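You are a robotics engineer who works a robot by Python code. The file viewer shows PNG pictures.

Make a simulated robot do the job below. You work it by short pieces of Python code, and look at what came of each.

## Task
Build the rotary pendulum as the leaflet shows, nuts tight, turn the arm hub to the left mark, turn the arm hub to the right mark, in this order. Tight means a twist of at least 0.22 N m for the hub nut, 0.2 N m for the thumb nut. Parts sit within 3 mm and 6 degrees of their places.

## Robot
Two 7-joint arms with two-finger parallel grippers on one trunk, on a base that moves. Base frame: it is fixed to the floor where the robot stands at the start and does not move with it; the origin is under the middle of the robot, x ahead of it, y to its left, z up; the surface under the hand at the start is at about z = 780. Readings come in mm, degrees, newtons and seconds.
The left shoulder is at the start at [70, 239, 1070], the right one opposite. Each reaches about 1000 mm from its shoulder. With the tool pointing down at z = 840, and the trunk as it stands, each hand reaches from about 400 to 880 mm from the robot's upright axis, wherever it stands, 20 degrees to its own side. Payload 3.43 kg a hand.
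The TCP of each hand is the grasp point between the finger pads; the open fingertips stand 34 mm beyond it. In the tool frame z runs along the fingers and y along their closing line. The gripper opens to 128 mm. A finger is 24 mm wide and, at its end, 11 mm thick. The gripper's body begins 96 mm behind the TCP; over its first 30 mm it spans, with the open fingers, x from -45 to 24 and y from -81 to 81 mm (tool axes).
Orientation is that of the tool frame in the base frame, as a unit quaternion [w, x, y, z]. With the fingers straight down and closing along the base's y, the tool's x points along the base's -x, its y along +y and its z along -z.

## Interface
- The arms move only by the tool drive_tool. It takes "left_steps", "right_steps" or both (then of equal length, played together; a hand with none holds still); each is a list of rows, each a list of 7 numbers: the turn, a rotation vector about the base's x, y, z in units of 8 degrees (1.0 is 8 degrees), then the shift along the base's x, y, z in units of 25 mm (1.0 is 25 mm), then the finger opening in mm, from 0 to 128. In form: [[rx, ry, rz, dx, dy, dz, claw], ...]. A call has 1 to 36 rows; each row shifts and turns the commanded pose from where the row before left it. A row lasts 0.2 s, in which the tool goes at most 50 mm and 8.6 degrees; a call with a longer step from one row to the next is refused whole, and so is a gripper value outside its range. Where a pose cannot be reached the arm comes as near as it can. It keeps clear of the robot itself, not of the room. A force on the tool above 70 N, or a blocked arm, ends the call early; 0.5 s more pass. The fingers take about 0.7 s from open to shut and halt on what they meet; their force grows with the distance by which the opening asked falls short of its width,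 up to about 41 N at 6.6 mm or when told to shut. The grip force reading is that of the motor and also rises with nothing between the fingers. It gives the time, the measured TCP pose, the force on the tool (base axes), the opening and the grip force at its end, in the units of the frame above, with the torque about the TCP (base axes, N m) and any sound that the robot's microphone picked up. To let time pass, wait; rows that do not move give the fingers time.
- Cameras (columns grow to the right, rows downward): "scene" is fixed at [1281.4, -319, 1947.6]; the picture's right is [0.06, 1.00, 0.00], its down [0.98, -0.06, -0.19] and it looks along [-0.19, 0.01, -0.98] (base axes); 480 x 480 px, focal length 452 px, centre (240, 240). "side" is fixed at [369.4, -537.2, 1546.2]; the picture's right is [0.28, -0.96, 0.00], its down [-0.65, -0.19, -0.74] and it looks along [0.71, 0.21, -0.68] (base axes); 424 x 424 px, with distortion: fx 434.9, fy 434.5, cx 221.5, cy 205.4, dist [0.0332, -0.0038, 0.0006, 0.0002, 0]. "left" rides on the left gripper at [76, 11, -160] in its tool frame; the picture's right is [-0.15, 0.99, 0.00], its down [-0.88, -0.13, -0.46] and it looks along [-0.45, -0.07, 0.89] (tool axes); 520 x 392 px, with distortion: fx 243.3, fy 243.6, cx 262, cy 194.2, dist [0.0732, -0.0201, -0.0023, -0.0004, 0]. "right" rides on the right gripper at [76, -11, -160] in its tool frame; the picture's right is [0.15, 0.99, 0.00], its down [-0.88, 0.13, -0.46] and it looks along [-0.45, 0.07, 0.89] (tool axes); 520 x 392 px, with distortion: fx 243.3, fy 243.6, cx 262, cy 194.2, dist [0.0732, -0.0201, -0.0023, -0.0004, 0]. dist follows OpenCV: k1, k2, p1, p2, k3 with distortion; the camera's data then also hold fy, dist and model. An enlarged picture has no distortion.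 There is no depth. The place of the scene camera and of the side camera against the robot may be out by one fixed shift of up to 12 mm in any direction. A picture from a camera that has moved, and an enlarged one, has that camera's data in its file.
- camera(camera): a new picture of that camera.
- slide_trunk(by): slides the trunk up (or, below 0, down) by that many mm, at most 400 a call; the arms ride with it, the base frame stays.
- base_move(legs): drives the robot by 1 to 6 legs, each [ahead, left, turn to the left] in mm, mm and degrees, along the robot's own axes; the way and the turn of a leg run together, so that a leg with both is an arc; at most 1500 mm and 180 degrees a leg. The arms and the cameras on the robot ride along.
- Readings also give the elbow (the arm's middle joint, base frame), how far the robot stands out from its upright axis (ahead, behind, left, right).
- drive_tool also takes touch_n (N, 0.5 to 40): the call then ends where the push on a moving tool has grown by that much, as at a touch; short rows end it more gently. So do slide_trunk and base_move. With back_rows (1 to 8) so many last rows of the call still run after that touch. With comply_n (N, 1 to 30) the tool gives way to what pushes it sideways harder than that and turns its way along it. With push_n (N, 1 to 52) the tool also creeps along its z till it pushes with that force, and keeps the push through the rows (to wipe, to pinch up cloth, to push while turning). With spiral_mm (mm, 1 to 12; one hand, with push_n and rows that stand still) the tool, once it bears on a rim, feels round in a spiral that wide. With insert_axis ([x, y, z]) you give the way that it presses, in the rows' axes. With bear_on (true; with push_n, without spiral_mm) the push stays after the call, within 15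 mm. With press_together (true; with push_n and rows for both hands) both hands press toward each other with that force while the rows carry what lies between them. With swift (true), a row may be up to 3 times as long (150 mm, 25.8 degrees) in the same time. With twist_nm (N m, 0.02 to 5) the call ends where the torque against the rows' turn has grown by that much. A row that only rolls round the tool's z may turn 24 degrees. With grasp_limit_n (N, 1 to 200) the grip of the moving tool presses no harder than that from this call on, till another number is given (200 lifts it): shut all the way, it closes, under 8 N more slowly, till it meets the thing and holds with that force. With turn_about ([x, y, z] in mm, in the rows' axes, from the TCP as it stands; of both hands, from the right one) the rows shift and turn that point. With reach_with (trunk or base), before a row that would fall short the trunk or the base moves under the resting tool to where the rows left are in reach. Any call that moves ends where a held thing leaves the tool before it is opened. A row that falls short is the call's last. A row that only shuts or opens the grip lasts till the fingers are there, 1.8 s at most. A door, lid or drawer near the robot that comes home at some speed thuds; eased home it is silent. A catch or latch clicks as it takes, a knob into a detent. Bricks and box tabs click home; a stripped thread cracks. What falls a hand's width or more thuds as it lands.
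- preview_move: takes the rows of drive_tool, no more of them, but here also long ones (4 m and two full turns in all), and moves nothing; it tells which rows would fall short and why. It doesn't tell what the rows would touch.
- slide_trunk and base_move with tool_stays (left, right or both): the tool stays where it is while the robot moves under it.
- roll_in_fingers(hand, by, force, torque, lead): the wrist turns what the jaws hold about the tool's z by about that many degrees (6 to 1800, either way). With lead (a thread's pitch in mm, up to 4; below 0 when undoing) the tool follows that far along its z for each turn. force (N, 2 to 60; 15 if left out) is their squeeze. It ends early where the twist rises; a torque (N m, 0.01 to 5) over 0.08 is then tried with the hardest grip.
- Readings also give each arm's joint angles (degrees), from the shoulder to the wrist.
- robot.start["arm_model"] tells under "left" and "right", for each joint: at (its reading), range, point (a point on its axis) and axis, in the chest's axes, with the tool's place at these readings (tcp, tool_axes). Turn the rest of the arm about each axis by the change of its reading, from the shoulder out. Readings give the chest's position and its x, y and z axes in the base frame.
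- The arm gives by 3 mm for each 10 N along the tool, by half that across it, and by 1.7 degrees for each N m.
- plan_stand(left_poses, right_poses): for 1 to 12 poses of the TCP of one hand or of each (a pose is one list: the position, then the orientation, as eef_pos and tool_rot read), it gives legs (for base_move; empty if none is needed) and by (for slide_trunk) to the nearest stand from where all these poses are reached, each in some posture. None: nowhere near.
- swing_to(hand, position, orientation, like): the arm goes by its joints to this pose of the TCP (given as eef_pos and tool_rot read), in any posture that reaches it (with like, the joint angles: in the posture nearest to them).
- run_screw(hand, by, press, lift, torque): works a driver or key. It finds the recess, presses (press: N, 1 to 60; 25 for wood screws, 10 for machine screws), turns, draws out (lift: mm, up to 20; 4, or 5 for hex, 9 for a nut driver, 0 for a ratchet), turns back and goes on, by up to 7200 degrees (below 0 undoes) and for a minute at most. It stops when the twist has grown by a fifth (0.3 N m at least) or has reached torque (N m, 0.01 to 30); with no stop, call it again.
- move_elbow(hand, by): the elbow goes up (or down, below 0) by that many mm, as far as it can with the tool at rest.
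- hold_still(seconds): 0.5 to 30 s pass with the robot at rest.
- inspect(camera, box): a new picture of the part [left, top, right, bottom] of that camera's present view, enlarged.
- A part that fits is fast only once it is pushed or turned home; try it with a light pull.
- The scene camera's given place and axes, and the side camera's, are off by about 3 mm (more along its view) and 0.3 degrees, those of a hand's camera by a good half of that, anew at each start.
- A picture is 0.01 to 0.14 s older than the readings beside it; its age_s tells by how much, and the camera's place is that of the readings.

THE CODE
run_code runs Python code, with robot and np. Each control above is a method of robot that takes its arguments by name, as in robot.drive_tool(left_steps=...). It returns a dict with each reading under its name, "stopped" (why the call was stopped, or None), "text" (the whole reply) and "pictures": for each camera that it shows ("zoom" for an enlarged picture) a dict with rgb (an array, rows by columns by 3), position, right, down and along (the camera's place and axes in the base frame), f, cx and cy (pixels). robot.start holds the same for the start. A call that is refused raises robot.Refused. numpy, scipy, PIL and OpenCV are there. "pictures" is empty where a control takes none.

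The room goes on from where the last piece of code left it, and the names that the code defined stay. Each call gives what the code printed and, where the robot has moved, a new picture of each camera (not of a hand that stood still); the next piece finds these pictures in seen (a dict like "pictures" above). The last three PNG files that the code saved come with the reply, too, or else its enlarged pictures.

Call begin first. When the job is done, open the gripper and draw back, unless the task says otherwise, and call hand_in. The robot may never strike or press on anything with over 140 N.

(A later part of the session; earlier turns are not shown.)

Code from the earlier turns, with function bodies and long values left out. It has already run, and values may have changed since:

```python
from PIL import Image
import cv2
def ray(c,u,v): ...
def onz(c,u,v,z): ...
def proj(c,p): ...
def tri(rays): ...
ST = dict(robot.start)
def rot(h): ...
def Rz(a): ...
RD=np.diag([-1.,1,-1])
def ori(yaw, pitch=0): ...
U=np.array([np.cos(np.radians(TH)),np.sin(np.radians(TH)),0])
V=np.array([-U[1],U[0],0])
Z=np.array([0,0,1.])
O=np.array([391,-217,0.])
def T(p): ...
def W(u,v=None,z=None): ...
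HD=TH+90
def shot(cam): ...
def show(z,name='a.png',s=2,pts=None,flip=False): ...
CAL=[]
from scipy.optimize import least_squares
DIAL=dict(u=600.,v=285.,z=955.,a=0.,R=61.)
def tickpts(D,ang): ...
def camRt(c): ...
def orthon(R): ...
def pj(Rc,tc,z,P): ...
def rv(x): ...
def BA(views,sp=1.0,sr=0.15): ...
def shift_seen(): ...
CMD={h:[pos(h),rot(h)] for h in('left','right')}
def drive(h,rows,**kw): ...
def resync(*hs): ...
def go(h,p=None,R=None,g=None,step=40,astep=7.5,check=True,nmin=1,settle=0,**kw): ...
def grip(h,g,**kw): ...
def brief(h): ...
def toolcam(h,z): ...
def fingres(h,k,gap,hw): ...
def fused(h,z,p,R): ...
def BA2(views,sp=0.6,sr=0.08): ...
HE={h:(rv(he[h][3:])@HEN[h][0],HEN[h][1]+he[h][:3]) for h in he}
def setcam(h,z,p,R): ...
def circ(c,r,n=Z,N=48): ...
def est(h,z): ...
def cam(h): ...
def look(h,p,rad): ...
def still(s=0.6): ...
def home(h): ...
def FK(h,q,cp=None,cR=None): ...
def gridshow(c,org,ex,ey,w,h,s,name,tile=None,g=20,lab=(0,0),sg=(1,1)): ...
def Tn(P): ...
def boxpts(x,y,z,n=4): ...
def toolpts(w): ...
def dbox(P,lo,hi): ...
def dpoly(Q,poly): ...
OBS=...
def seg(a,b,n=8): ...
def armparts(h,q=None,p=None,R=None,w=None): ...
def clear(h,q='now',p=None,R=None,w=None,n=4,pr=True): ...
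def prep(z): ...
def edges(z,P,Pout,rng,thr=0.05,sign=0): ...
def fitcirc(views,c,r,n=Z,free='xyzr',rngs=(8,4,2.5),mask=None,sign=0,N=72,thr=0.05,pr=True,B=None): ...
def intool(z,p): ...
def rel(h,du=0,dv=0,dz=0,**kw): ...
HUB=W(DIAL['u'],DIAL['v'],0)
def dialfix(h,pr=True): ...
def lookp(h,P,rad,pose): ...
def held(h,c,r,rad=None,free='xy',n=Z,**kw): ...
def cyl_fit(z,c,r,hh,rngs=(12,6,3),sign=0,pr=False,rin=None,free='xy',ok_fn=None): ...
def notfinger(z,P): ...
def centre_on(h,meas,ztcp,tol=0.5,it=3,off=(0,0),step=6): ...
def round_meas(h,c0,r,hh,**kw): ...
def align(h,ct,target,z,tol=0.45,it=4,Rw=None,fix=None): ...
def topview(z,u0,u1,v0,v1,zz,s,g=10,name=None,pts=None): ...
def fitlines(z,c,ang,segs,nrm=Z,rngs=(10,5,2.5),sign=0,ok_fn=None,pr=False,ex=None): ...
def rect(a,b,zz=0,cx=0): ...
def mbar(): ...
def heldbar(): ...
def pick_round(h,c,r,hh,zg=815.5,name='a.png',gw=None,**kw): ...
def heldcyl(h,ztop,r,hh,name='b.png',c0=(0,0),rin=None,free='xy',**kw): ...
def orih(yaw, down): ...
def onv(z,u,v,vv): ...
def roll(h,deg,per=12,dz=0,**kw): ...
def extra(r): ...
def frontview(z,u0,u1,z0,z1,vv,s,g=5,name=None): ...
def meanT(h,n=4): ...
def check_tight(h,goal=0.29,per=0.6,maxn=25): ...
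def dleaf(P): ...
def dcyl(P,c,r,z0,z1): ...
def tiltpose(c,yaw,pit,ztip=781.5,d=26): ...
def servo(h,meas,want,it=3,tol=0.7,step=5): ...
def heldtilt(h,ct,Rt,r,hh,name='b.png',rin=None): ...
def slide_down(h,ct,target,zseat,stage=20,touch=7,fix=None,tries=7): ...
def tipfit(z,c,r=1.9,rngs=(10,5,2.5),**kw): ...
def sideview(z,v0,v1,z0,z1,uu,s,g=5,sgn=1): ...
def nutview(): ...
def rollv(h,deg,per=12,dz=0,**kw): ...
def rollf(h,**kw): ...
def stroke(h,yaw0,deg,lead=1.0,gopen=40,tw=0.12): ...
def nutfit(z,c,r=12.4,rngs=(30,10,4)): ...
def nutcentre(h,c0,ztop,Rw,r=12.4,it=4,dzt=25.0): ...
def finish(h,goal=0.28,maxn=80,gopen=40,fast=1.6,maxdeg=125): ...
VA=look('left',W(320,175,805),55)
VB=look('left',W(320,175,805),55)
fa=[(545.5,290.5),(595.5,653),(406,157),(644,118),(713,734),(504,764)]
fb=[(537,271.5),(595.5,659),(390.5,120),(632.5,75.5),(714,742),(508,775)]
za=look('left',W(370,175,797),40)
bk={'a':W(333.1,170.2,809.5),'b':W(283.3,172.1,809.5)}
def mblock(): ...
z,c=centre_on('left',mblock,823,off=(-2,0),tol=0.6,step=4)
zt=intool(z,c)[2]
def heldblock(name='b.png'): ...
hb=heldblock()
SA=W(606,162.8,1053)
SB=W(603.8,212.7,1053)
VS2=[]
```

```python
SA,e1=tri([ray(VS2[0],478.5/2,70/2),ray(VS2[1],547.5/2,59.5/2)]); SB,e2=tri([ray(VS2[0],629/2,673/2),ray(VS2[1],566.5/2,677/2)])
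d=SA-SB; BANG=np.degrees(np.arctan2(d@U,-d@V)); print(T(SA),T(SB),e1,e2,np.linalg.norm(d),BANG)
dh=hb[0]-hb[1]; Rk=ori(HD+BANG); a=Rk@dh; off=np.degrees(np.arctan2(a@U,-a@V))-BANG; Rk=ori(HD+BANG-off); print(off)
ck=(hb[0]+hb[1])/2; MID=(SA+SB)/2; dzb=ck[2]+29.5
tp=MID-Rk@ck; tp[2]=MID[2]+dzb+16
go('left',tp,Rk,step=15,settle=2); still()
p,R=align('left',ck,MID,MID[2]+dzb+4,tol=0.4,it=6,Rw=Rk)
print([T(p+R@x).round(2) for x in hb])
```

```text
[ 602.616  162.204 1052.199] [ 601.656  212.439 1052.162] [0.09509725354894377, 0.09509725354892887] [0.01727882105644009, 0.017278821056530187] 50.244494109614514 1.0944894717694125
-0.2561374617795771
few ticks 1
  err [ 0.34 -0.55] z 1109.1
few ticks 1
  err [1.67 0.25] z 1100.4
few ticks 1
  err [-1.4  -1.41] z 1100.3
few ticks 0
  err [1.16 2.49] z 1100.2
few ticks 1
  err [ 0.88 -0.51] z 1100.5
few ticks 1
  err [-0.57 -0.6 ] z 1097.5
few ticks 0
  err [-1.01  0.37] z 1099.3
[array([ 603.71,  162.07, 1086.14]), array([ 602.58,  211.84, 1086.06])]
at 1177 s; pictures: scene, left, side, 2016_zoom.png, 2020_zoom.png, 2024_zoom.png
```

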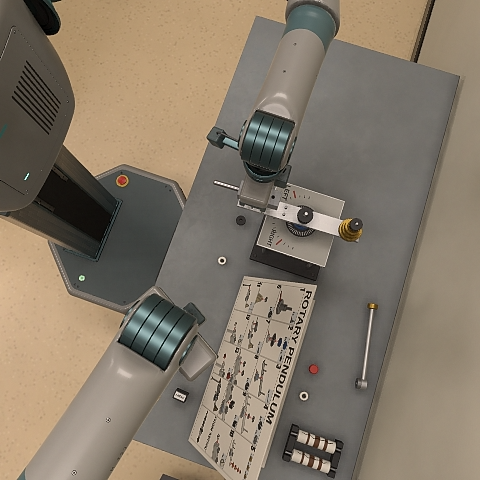

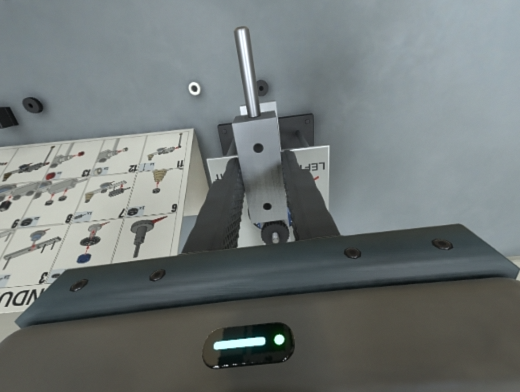

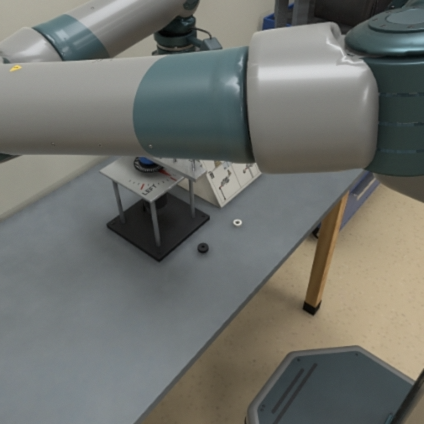

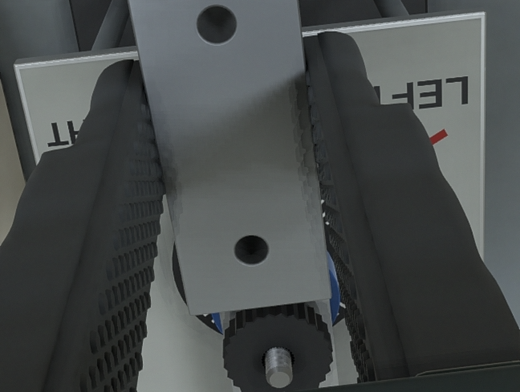

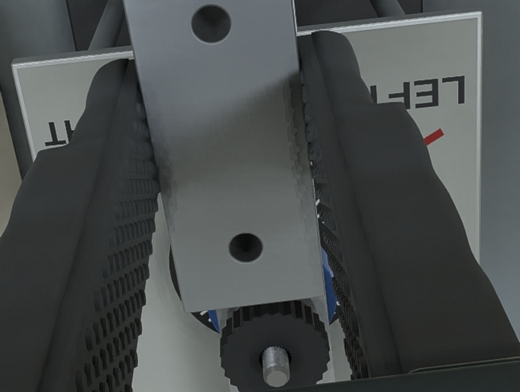

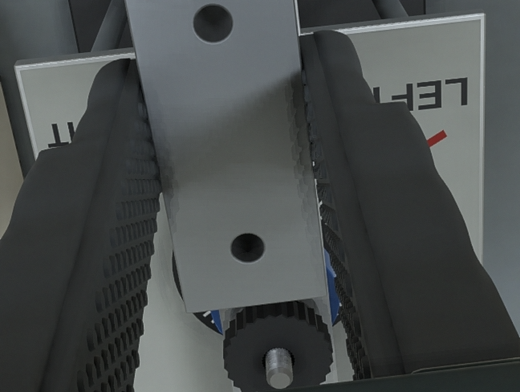

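```python
TS_=6; TU0,TU1,TV0,TV1=515,686,200,300
def orthoG(z,zz=None):
    zz=DIAL['z'] if zz is None else zz
    X,Y=np.meshgrid(TU0+(np.arange((TU1-TU0)*TS_)+.5)/TS_,TV1-(np.arange((TV1-TV0)*TS_)+.5)/TS_)
    P=O+X[...,None]*U+Y[...,None]*V+zz*Z
    uv=proj(z,P.reshape(-1,3)).reshape(*X.shape,2).astype(np.float32)-0.5
    g=cv2.remap(z['rgb'][...,1].astype(np.float32),uv[...,0],uv[...,1],cv2.INTER_LINEAR,borderMode=cv2.BORDER_CONSTANT,borderValue=np.nan)
    return g
st=[]
for v in CAL:
    g=orthoG(v['c']); st.append(g/np.nanmedian(g[150:500,100:900]))
TPL=np.nanmedian(np.array(st),0); TPL=np.nan_to_num(TPL,nan=1.0).astype(np.float32)
PATCH=[]
hs=27
for y in range(hs+40,TPL.shape[0]-hs-20,22):
    for x in range(hs+40,TPL.shape[1]-hs-40,22):
        u_,v_=TU0+x/TS_,TV1-y/TS_
        if abs(u_-600.6)<16 or np.hypot(u_-600.6,v_-287.7)<50 or v_<214: continue
        t=TPL[y-hs:y+hs,x-hs:x+hs]; gx=cv2.Sobel(t,cv2.CV_32F,1,0);gy=cv2.Sobel(t,cv2.CV_32F,0,1)
        ev=np.linalg.eigvalsh([[(gx*gx).mean(),(gx*gy).mean()],[(gx*gy).mean(),(gy*gy).mean()]])
        if ev[0]>0.006: PATCH.append((x,y))
print(len(PATCH))
def textfix(h,pr=True,pose=None):
    z=look(h,W(600,255,955),68) if pose is None else lookp(h,W(600,255,955),68,pose); p0,R0=z['p'],z['R']
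    g=np.nan_to_num(orthoG(z),nan=0).astype(np.float32); m=26; Pw=[];uv=[]
    g=cv2.copyMakeBorder(g,m,m,m,m,cv2.BORDER_CONSTANT,value=0)
    sh=[]
    for x,y in PATCH:
        t=TPL[y-hs:y+hs,x-hs:x+hs]; w=g[y-hs:y+hs+2*m,x-hs:x+hs+2*m]
        R_=cv2.matchTemplate(w,t,cv2.TM_CCOEFF_NORMED); j,i=np.unravel_index(R_.argmax(),R_.shape)
        if R_[j,i]<0.88 or not(0<i<2*m and 0<j<2*m): continue
        dx=i-m+0.5*(R_[j,i-1]-R_[j,i+1])/(R_[j,i-1]-2*R_[j,i]+R_[j,i+1]); dy=j-m+0.5*(R_[j-1,i]-R_[j+1,i])/(R_[j-1,i]-2*R_[j,i]+R_[j+1,i])
        sh.append((dx,dy)); Pw.append(W(TU0+x/TS_,TV1-y/TS_,DIAL['z'])); uv.append(proj(z,W(TU0+(x+dx)/TS_,TV1-(y+dy)/TS_,DIAL['z'])))
    if len(sh)<3: print('few patches',len(sh)); return p0,R0
    sh=np.array(sh); k=np.linalg.norm(sh-np.median(sh,0),axis=1)<6; Pw=np.array(Pw)[k]; uv=np.array(uv)[k]
    def f(e):
        R=rv(e[3:])@R0; return np.r_[((pj(R@HE[h][0],p0+e[:3]+R@HE[h][1],z,Pw)-uv)/0.35).ravel(),e[:3]/0.6,e[3:]/0.07]
    s=least_squares(f,np.zeros(6),loss='soft_l1',f_scale=1.5)
    if pr: print('textfix',len(Pw),'u range',np.ptp(Tn(Pw)[:,0]).round(),s.x.round(2),'rms %.2f'%np.sqrt(np.mean(s.fun**2)))
    return p0+s.x[:3],rv(s.x[3:])@R0
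im=np.clip(TPL*180,0,255).astype(np.uint8); im=np.dstack([im]*3).copy()
for x,y in PATCH: cv2.circle(im,(x,y),2,(255,0,0),-1)
Image.fromarray(im).save('a.png')
p,R=textfix('left'); print([T(p+R@x).round(2) for x in hb])
z=lookp('left',HUB+[0,0,1036.5],14,(p,R)); c=tipfit(z,HUB+[0,0,1036.5],r=2.95); show(z,'b.png',pts=[circ(c,2.95,N=16)])
```

```text
248
textfix 45 u range 147.0 [ 0.23  0.01 -0.15 -0.   -0.01  0.01] rms 0.36
[array([ 603.93,  162.17, 1085.99]), array([ 602.79,  211.94, 1085.91])]
circle [ 600.48  287.05 1036.5 ] d=5.90 inl 27/32 rms 0.26
at 1177 s; pictures: a.png, b.png
```

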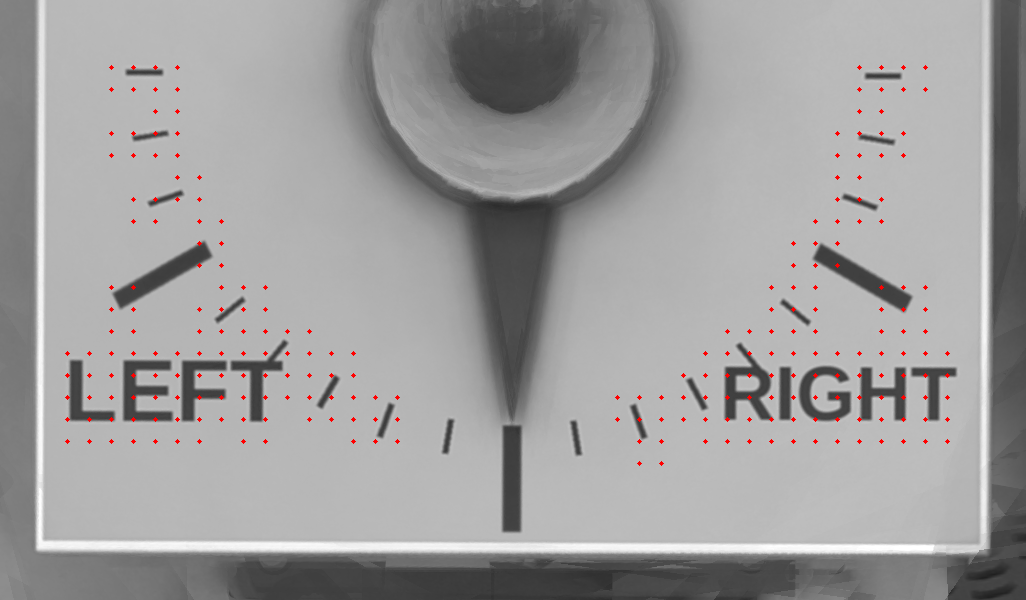

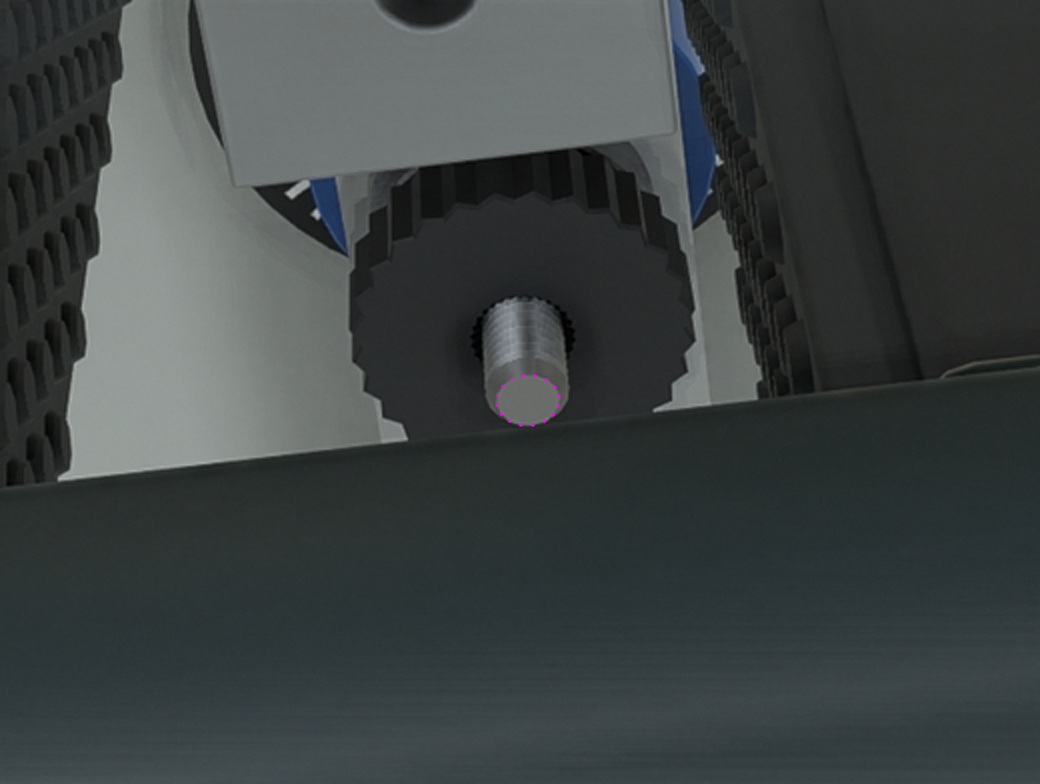

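```python
p,R=align('left',ck,MID,MID[2]+dzb+3,tol=0.4,it=7,Rw=Rk,fix=textfix)
print([T(p+R@x).round(2) for x in hb])
ok=slide_down('left',ck,MID,1005+dzb,stage=12,fix=textfix); print(ok); brief('left')
```

```text
err [-1.22  0.27] z 1099.2
  err [-0.5  -0.11] z 1098.9
  err [0.45 0.28] z 1099.3
  err [-0.11 -1.09] z 1098.8
  err [-0.3  -0.09] z 1099.3
[array([ 602.86,  162.52, 1085.96]), array([ 602.02,  212.3 , 1086.08])]
  z 1086.4 (seat 1047.7) err [-0.37  0.53] F [ 0.5 -0.2 -1.8]
  z 1075.0 (seat 1047.7) err [ 0.88 -0.05] F [ 0.6 -0.7 -1.6]
  z 1062.8 (seat 1047.7) err [0.14 0.22] F [-0.2  0.5 -1.7]
STOPPED: stopped in row 10 (left hand): the force on the tool changed by as much as was asked; the commanded pose now lies on the row's line, as far along as the tool got
  z 1049.3 (seat 1047.7) err [-0.64  0.33] F [1.  0.3 0.2]
True
left t=1194 T [ 602.8  185.8 1049.6] cmd [ 602.8  185.8 1049.6] z [-0.001 -0.004 -1.   ] yaw 1.3 F [1.  0.3 0.2] Tq [-0.05 -0.    0.01] w 31.5 gf 41.0 j [74.5, 28.7, -84.7, 118.8, 77.0, -94.6, 90.9]
at 1194 s; pictures: scene, left, side, 2056_zoom.png, 2061_zoom.png, 2066_zoom.png
```

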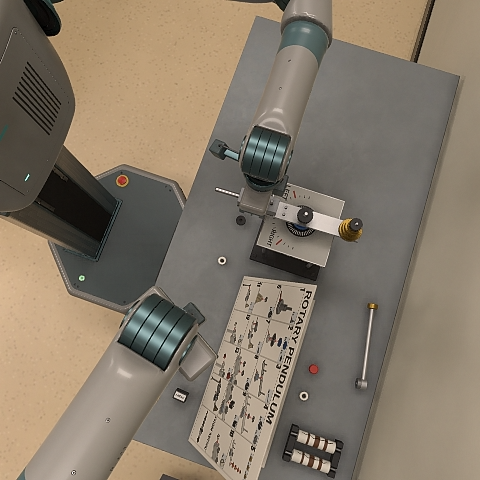

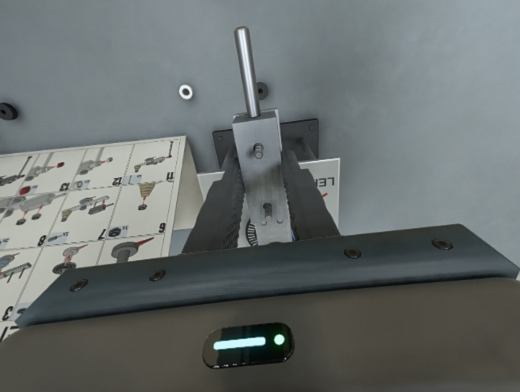

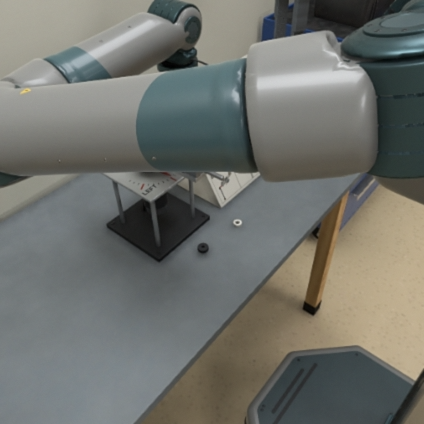

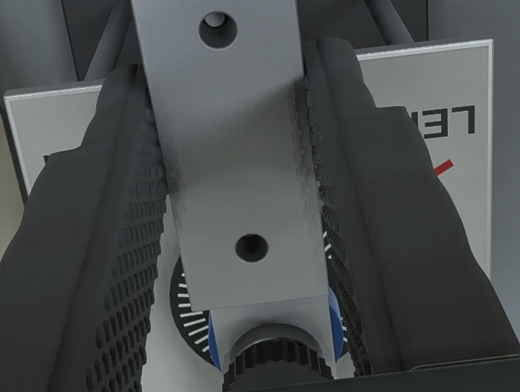

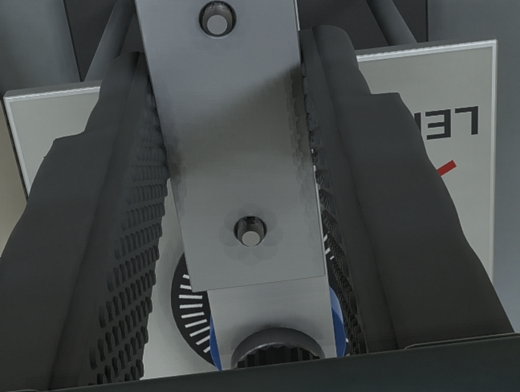

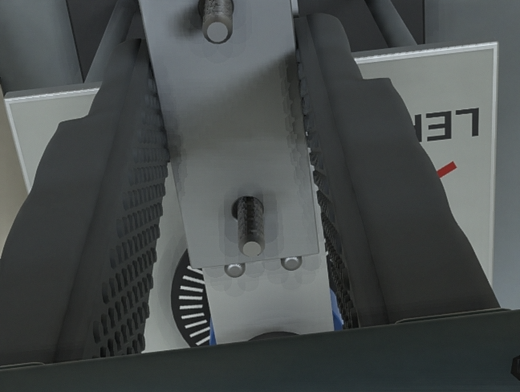

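```python
grip('left',46); rel('left',0,0,80,step=15); still(); resync('left')
go('left',W(400,150,1140),ori(HD))
OBS['blk']=lambda P:np.minimum(dbox(P,(584,140,994),(621,230,1056)),dbox(P,(596,80,1012),(611,145,1028)))
go('right',W(1002,140,950),ori(HD+20),g=44); clear('right')
go('right',W(1002,133,870),ori(HD+20),settle=2); still(); clear('right'); brief('right')
def nut_meas(h,c0):
    st={'c':np.array(c0,float)}
    def m():
        z=look(h,st['c'],22); st['c']=nutfit(z,st['c']); return z,st['c']
    return m
m=nut_meas('right',W(1003,133,793))
z,c=centre_on('right',m,830,it=1,tol=1)
z,c=centre_on('right',m,818,tol=0.4,step=4,it=4); show(z,'a.png',pts=[circ(c,12.4)])
show(look('right',W(1063,147,800),30),'b.png')
```

```text
right clear [(104, 'fing', 'leaf'), (126, 'body', 'leaf'), (135, 'box', 'leaf'), (156, 'fing', 'table')]
right clear [(71, 'fing', 'leaf'), (74, 'fing', 'table'), (93, 'body', 'leaf'), (102, 'box', 'leaf')]
right t=1204 T [1002.   133.2  869.5] cmd [1002.   133.   869.9] z [ 0.002  0.004 -1.   ] yaw 20.2 F [-0.2  0.   0.5] Tq [ 0.01 -0.02 -0.02] w 43.6 gf 0.0 j [78.5, 54.6, -122.7, 117.3, 60.7, -57.3, 52.8]
  part in tool [ 1.96 -1.72 76.18] T [1003.5  132.3  793. ] tcp z 869.2
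  part in tool [-0.79  1.21 37.58] T [1002.6  132.9  793. ] tcp z 830.6
  part in tool [-0.81  1.18 37.58] T [1002.6  133.   793. ] tcp z 830.6
  part in tool [-1.77 -0.38 26.01] T [1003.4  133.8  793. ] tcp z 819.0
  part in tool [ 0.73  0.31 25.66] T [1002.5  133.4  793. ] tcp z 818.7
  part in tool [ 0.24  0.2  24.59] T [1002.9  132.8  793. ] tcp z 817.6
at 1211 s; pictures: scene, right, left, side, a.png, b.png
```

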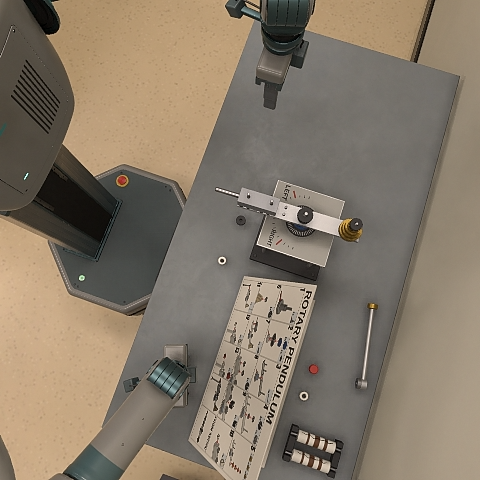

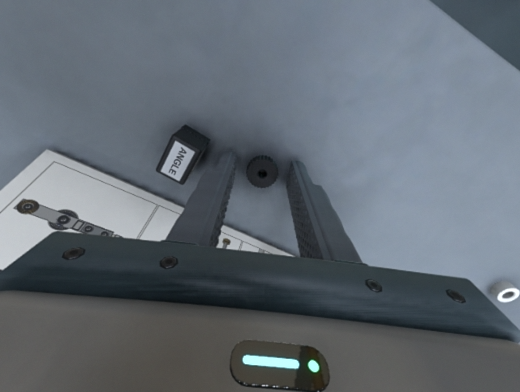

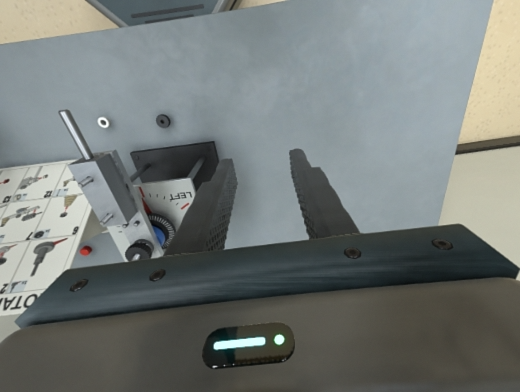

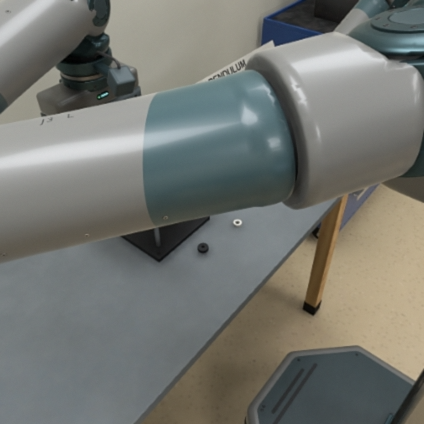

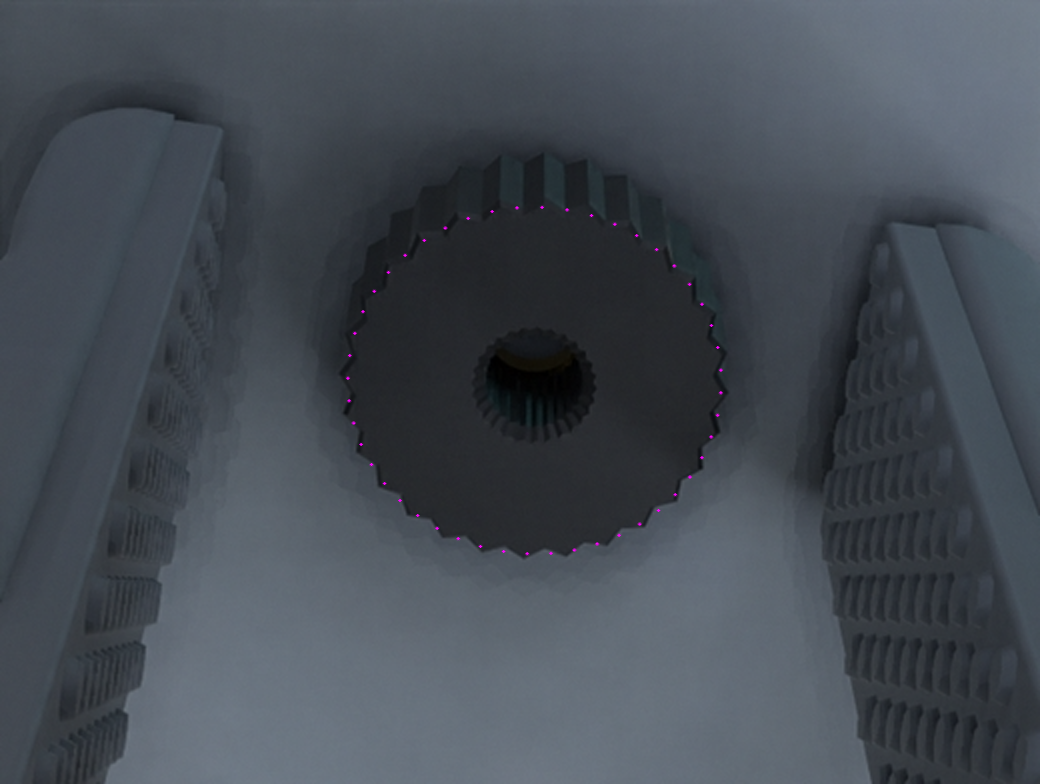

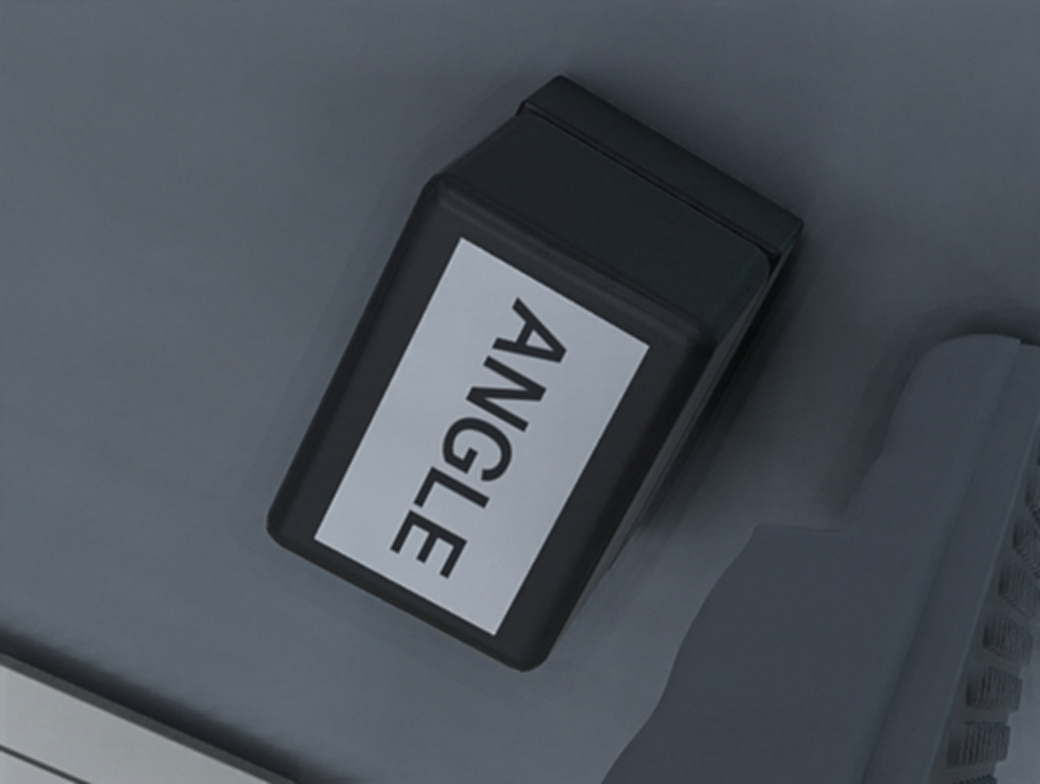

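```python
zt=intool(z,c)[2]
grip('right',0); still(); brief('right'); rel('right',0,0,30,step=8); still()
def heldnut(h,zt,Rt=RD,x0=0):
    z=lookp(h,Rt@np.array([x0,0,zt]),22,(np.zeros(3),Rt)); c=nutfit(z,Rt@np.array([x0,0,zt])); show(z,'b.png',pts=[circ(c,12.4)]); c=Rt.T@c; print('held',c.round(2)); return c
cn=heldnut('right',zt); cn[1]=0
go('right',W(950,100,1000)); go('right',W(800,130,1135),ori(HD)); go('right',W(603,255,1130),settle=2); still(); clear('right'); brief('right')
pose=textfix('right'); z=lookp('right',MID,36,pose)
sa=tipfit(z,SA,sign=-1); sb=tipfit(z,SB,sign=-1); show(z,'a.png',pts=[circ(sa,1.9,N=12),circ(sb,1.9,N=12)])
```

```text
right t=1212 T [1002.1  131.8  818.7] cmd [1002.6  132.4  818.6] z [ 0.  0. -1.] yaw 20.2 F [ 0.3 -0.5  0. ] Tq [-0.01  0.01  0.01] w 24.5 gf 41.2 j [73.5, 51.8, -123.6, 111.4, 57.4, -52.9, 53.4]
held [ 0.21  0.09 24.59]
right clear [(60, 'fing', 'blk'), (64, 'fing', 'bar'), (78, 'fing', 'shaft'), (111, 'fing', 'wts')]
right t=1220 T [ 600.2  254.9 1129.4] cmd [ 602.5  254.8 1129.6] z [ 0.002 -0.001 -1.   ] yaw -0.2 F [-0.1 -0.5  0.4] Tq [-0.01 -0.01 -0.01] w 24.5 gf 41.1 j [97.0, 5.4, -99.6, 92.4, 96.5, -80.8, 85.5]
textfix 231 u range 147.0 [-0.46  0.5  -0.63  0.03  0.02 -0.07] rms 0.31
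circle [ 602.52  162.27 1052.2 ] d=3.80 inl 20/32 rms 0.48
circle [ 601.49  212.5  1052.16] d=3.80 inl 32/32 rms 0.53
at 1220 s; pictures: scene, right, side, b.png, a.png
```

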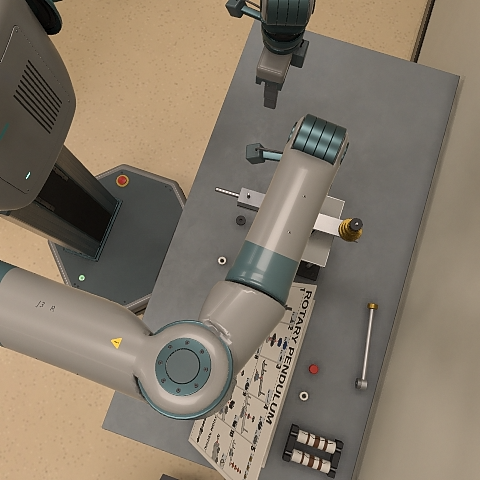

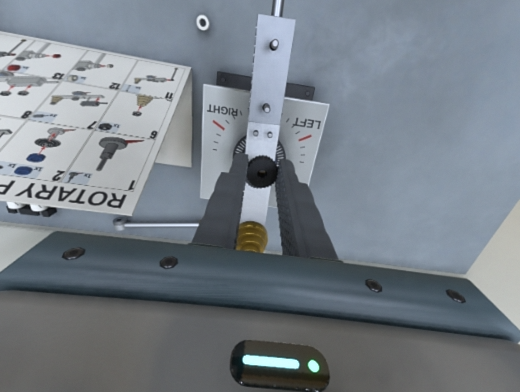

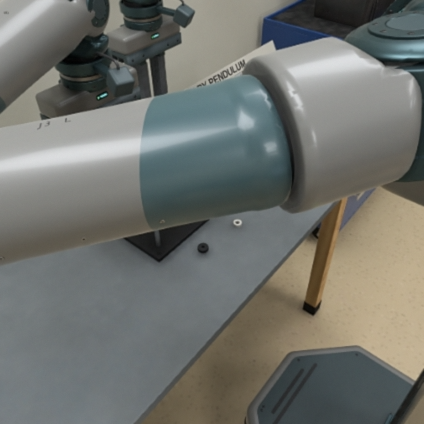

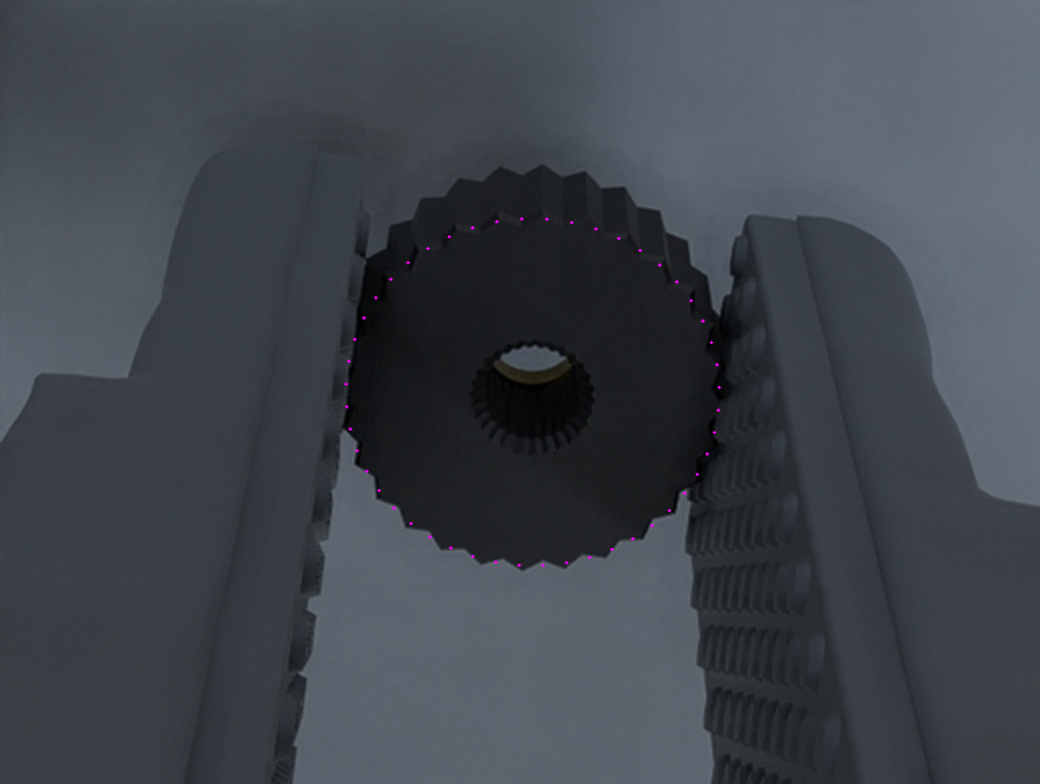

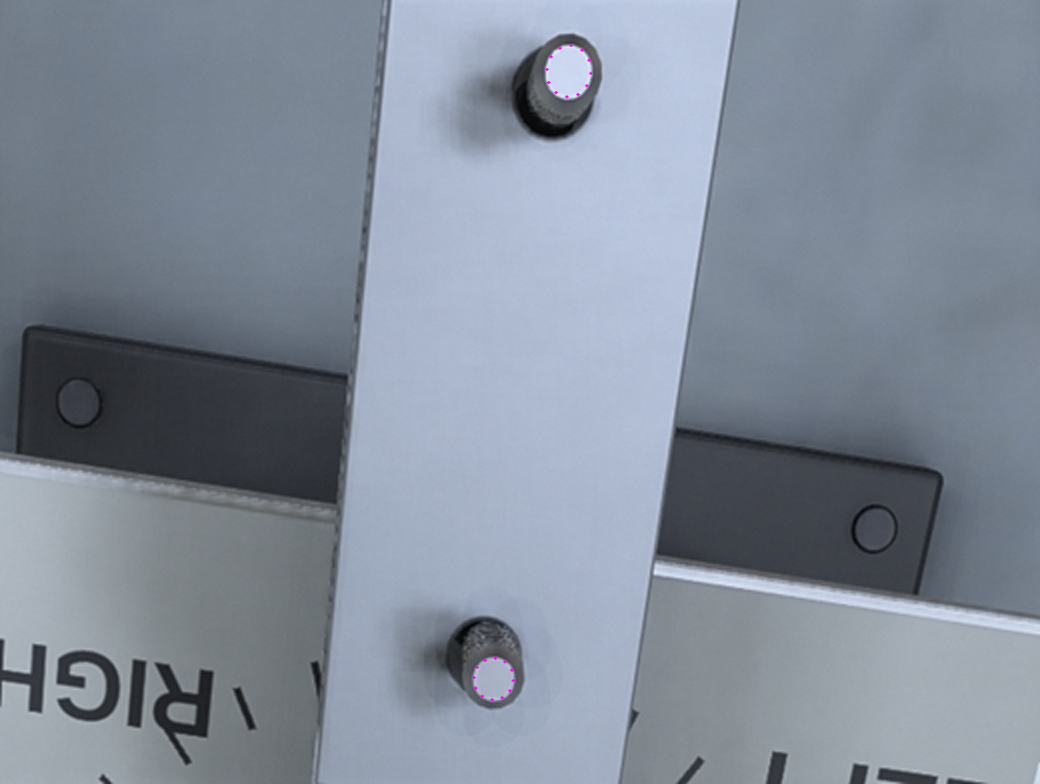

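```python
go('left',W(410,200,1110),ori(HD-90,30),g=100); go('left',W(430,195,1085),ori(HD-90,65),settle=2); still(); clear('left'); brief('left')
PL=est('left',shot('left'))
def nutview(v0=140,v1=235): return sideview(lookp('left',W(602,(v0+v1)/2,1030),36,PL),v0,v1,995,1062,602,7)
SA,SB=sa,sb
go('right',[SB[0],SB[1],1104],ori(HD+60),step=15,settle=2); still()
p,R=align('right',cn,SB,1094,tol=0.35,it=6,fix=textfix)
go('right',CMD['right'][0]+[0,0,-22],step=1,touch_n=5); still(); brief('right')
p,R=textfix('right'); print(T(p+R@cn))
IM=[nutview()]; Image.fromarray(IM[0]).save('a.png')
```

```text
left clear [(137, 'fing', 'stand'), (140, 'fing', 'blk'), (147, 'fing', 'bar'), (151, 'fing', 'shaft')]
left t=1226 T [ 429.5  195.5 1084. ] cmd [ 429.9  195.2 1084.8] z [ 0.906 -0.001 -0.423] yaw -90.0 F [ 0.5 -0.5  0.4] Tq [-0.01  0.01  0.01] w 99.9 gf 0.0 j [45.2, 69.7, -62.1, 107.5, 137.5, -53.2, -83.2]
  err [0.25 0.95] z 1102.2
  err [-0.56 -0.11] z 1095.0
  err [-0.76 -0.8 ] z 1094.9
  err [ 0.44 -0.51] z 1093.9
  err [-0.02 -0.08] z 1093.9
STOPPED: stopped in row 22 (right hand): the force on the tool changed by as much as was asked; the commanded pose now lies on the row's line, as far along as the tool got
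right t=1241 T [ 602.2  212.3 1078.4] cmd [ 602.2  212.4 1078.4] z [ 0.002 -0.004 -1.   ] yaw 59.6 F [ 0.1  0.6 -0.2] Tq [0.05 0.01 0.  ] w 24.5 gf 40.7 j [93.0, 5.7, -101.7, 99.5, 91.0, -78.3, 33.1]
textfix 124 u range 143.0 [ 0.18 -0.31 -0.52 -0.01 -0.05  0.02] rms 0.34
[ 601.775  212.142 1052.285]
at 1241 s; pictures: scene, right, left, side, a.png
```

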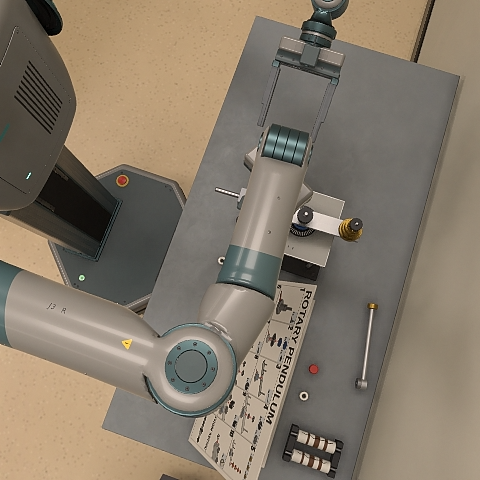

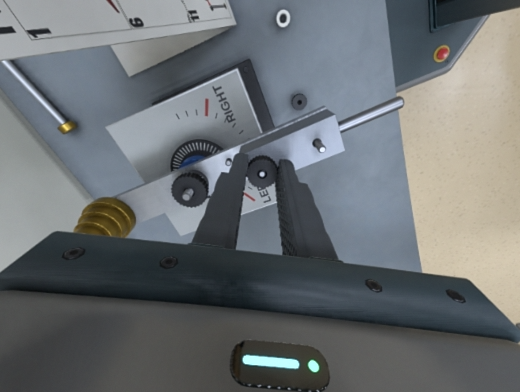

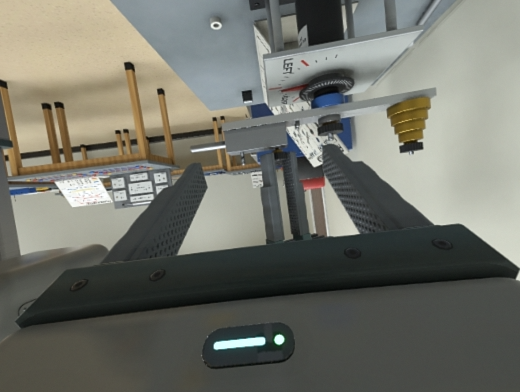

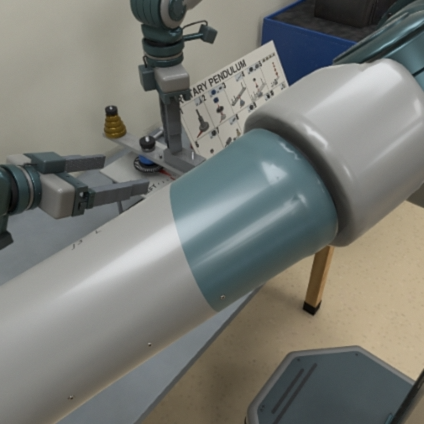

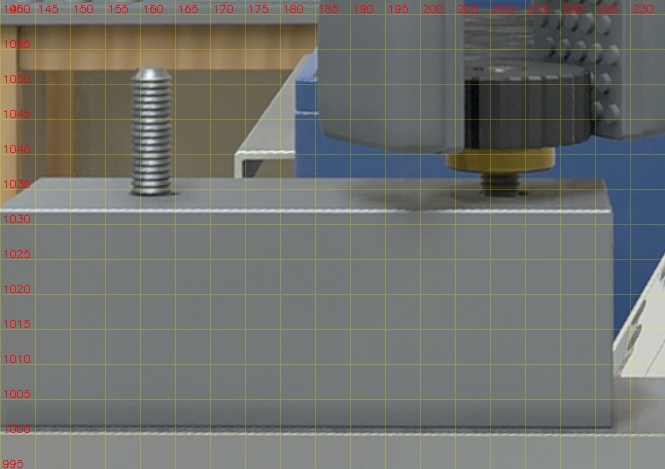

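```python
r=rollv('right',120,per=10,push_n=3,twist_nm=0.15); extra(r); brief('right')
grip('right',40); still(); resync('right')
go('right',[SB[0],SB[1],1077],ori(HD+60),settle=2); still(); resync('right')
z,c=nutcentre('right',SB,1051.8,ori(HD+60)); show(z,'b.png',pts=[circ(c,12.4)])
r=rollf('right',by=900,force=12,lead=1.0)
IM.append(nutview()); Image.fromarray(np.hstack(IM)).save('a.png')
```

```text
> right joints allow a turn about the tool's z of: [20.0, -320.0]
right t=1244 T [ 602.1  212.1 1078. ] cmd [ 602.1  212.1 1078. ] z [-0.004 -0.002 -1.   ] yaw -60.1 F [0.3 1.6 2.8] Tq [0.05 0.02 0.03] w 24.5 gf 41.0 j [91.0, 6.3, -99.3, 99.8, 89.1, -80.5, 153.0]
  part in tool [-1.44  1.74 26.01] T [ 600.4  212.5 1051.8] tcp z 1077.8
  part in tool [-0.36 -0.38 25.49] T [ 600.3  213.1 1051.8] tcp z 1077.3
   > fingers rolled: 900.0
   > strokes: 7
right t=1312 T [ 601.8  212.1 1075.8] cmd [ 601.8  212.1 1075.8] z [ 0.003  0.016 -1.   ] yaw 60.4 F [-0.4  0.1  0.1] Tq [ 0.01 -0.01 -0.01] w 38.8 gf 0.2 j [72.5, 5.7, -77.7, 100.2, 73.2, -103.0, 29.6]
at 1312 s; pictures: scene, right, side, b.png, a.png
```

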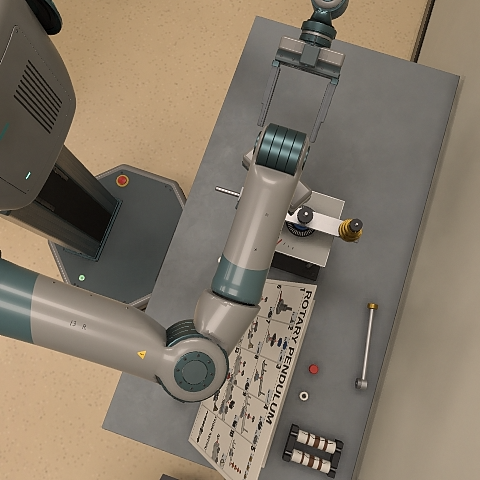

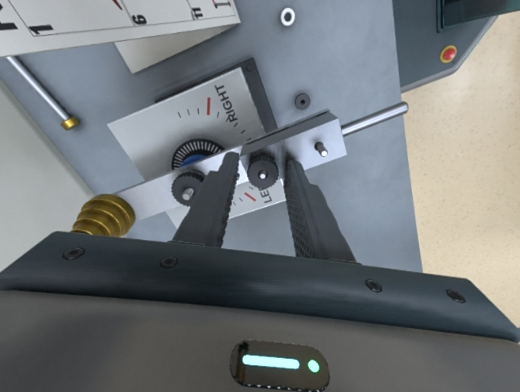

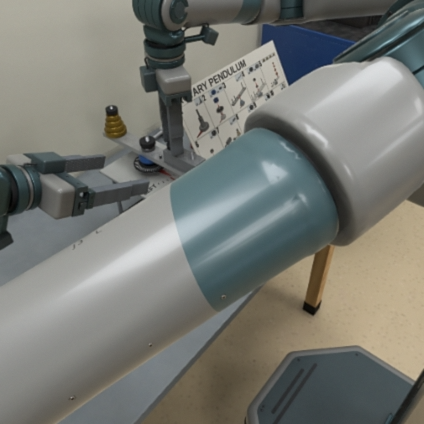

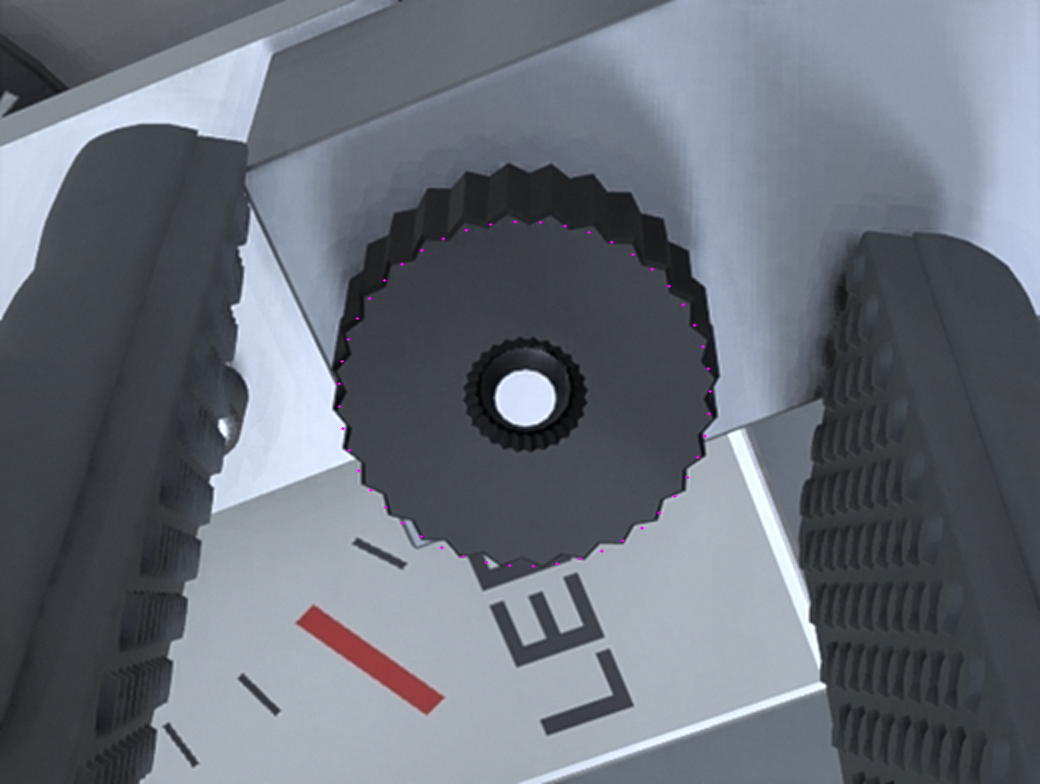

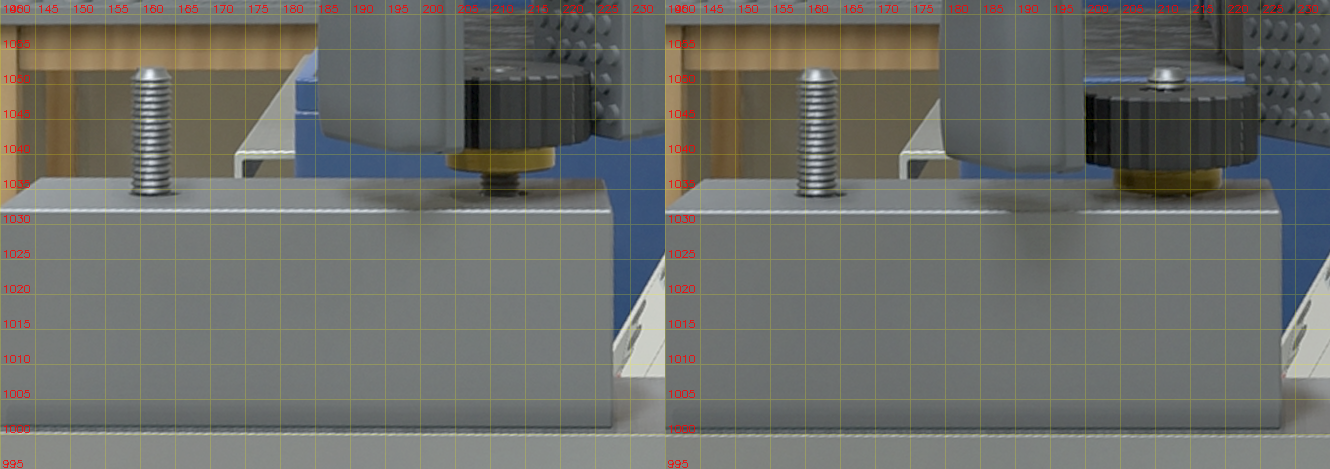

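```python
def tighten(h,c,ztop,yaw0,span=270,goal=0.29,strokes=4):
    for s in range(strokes):
        p=CMD[h][0].copy(); cur=np.degrees(np.arctan2(-CMD[h][1][0,1],CMD[h][1][1,1]))-HD
        j7=ST[h+'_joint angles'][6]; sg=1 if h=='left' else -1
        back=(150-j7) if h=='left' else (j7+150)
        if back>10:
            n=int(np.ceil(back/20)); R=CMD[h][1]; drive(h,[[0,0,back/n/8,0,0,0,40]]*n); still()
        y=np.degrees(np.arctan2(-rot(h)[0,1],rot(h)[1,1])); resync(h)
        z,c=nutcentre(h,c,ztop,ori(y)); grip(h,0); still(0.5); tot=0; log=[]
        while tot<span:
            t,f,o=meanT(h,1); log.append('%.0f:%.2f'%(tot,t[2]))
            if t[2]>=goal:
                t,f,o=meanT(h,4)
                if t[2]>=goal-0.01: print(' '.join(log[-25:]),'\n held twist %.3f'%t[2],'F',f.round(1)); grip(h,40); return True,c
            recent=np.mean([float(x.split(':')[1]) for x in log[-4:]])
            per=0.7 if t[2]>0.21 else (1.8 if recent>0.085 else 6); tot+=per
            p,R=CMD[h]; drive(h,[[0,0,-per/8,0,0,-per/360/25,0]]); CMD[h]=[p-[0,0,per/360],Rz(-per)@R]
        print(' '.join(log[::4]),'F',f.round(1)); grip(h,40); still(); ztop-=span/360
    return False,c
ok,c=tighten('right',SB,1049.2,None); print(ok); brief('right')
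IM=[IM[-1],nutview()]; Image.fromarray(np.hstack(IM)).save('a.png')
```

```text
part in tool [ 0.78 -0.31 25.71] T [ 601.   212.6 1049.2] tcp z 1074.9
  part in tool [-0.37 -0.   26.47] T [ 602.   212.5 1049.2] tcp z 1075.7
  part in tool [ 0.41  0.09 25.3 ] T [ 601.8  212.7 1049.2] tcp z 1074.5
  part in tool [-0.27  0.24 24.08] T [ 602.   212.1 1049.2] tcp z 1073.3
0:-0.01 24:-0.03 48:-0.01 72:0.02 96:0.05 120:0.02 144:-0.02 168:0.04 192:-0.03 216:-0.03 240:0.02 264:-0.05 F [ 0.1  0.9 -2.7]
  part in tool [-0.2  -0.06 25.28] T [ 600.9  212.7 1048.4] tcp z 1073.7
off command [-0.744  0.319 -0.057] [-0.004  0.351  1.167]
0:0.00 24:-0.05 48:-0.02 72:0.02 96:0.01 120:0.06 144:0.06 168:0.07 188:0.06 199:0.15 206:0.15 214:0.17 221:0.17 228:0.15 235:0.18 242:0.20 250:0.20 257:0.16 264:0.19 F [-4.9  1.5  0.7]
  part in tool [ 0.48 -0.26 26.07] T [ 600.   212.7 1047.7] tcp z 1073.8
  part in tool [ 0.47 -0.25 26.12] T [ 600.   212.7 1047.7] tcp z 1073.8
  part in tool [-0.23 -0.06 25.82] T [ 600.5  213.1 1047.7] tcp z 1073.5
off command [-2.302 -0.973  0.402] [0.269 0.068 1.256]
off command [-2.102 -0.973  0.404] [0.429 0.086 1.131]
85:0.20 87:0.17 89:0.24 90:0.23 90:0.23 91:0.17 93:0.18 95:0.24 95:0.27 96:0.18 98:0.22 98:0.24 99:0.23 100:0.21 102:0.28 102:0.26 103:0.25 104:0.26 105:0.27 105:0.16 107:0.25 108:0.21 110:0.29 110:0.25 111:0.39 
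 held twist 0.290 F [-4.  -0.1 -0.2]
True
right t=1590 T [ 599.   212.1 1073.7] cmd [ 599.4  212.9 1073.7] z [ 0.004  0.    -1.   ] yaw -231.2 F [-0.3 -0.   0.1] Tq [ 0.01 -0.01  0.01] w 39.4 gf 0.0 j [83.1, 6.4, -90.3, 99.2, 82.8, -90.3, -36.6]
at 1589 s; pictures: scene, right, side, a.png
```

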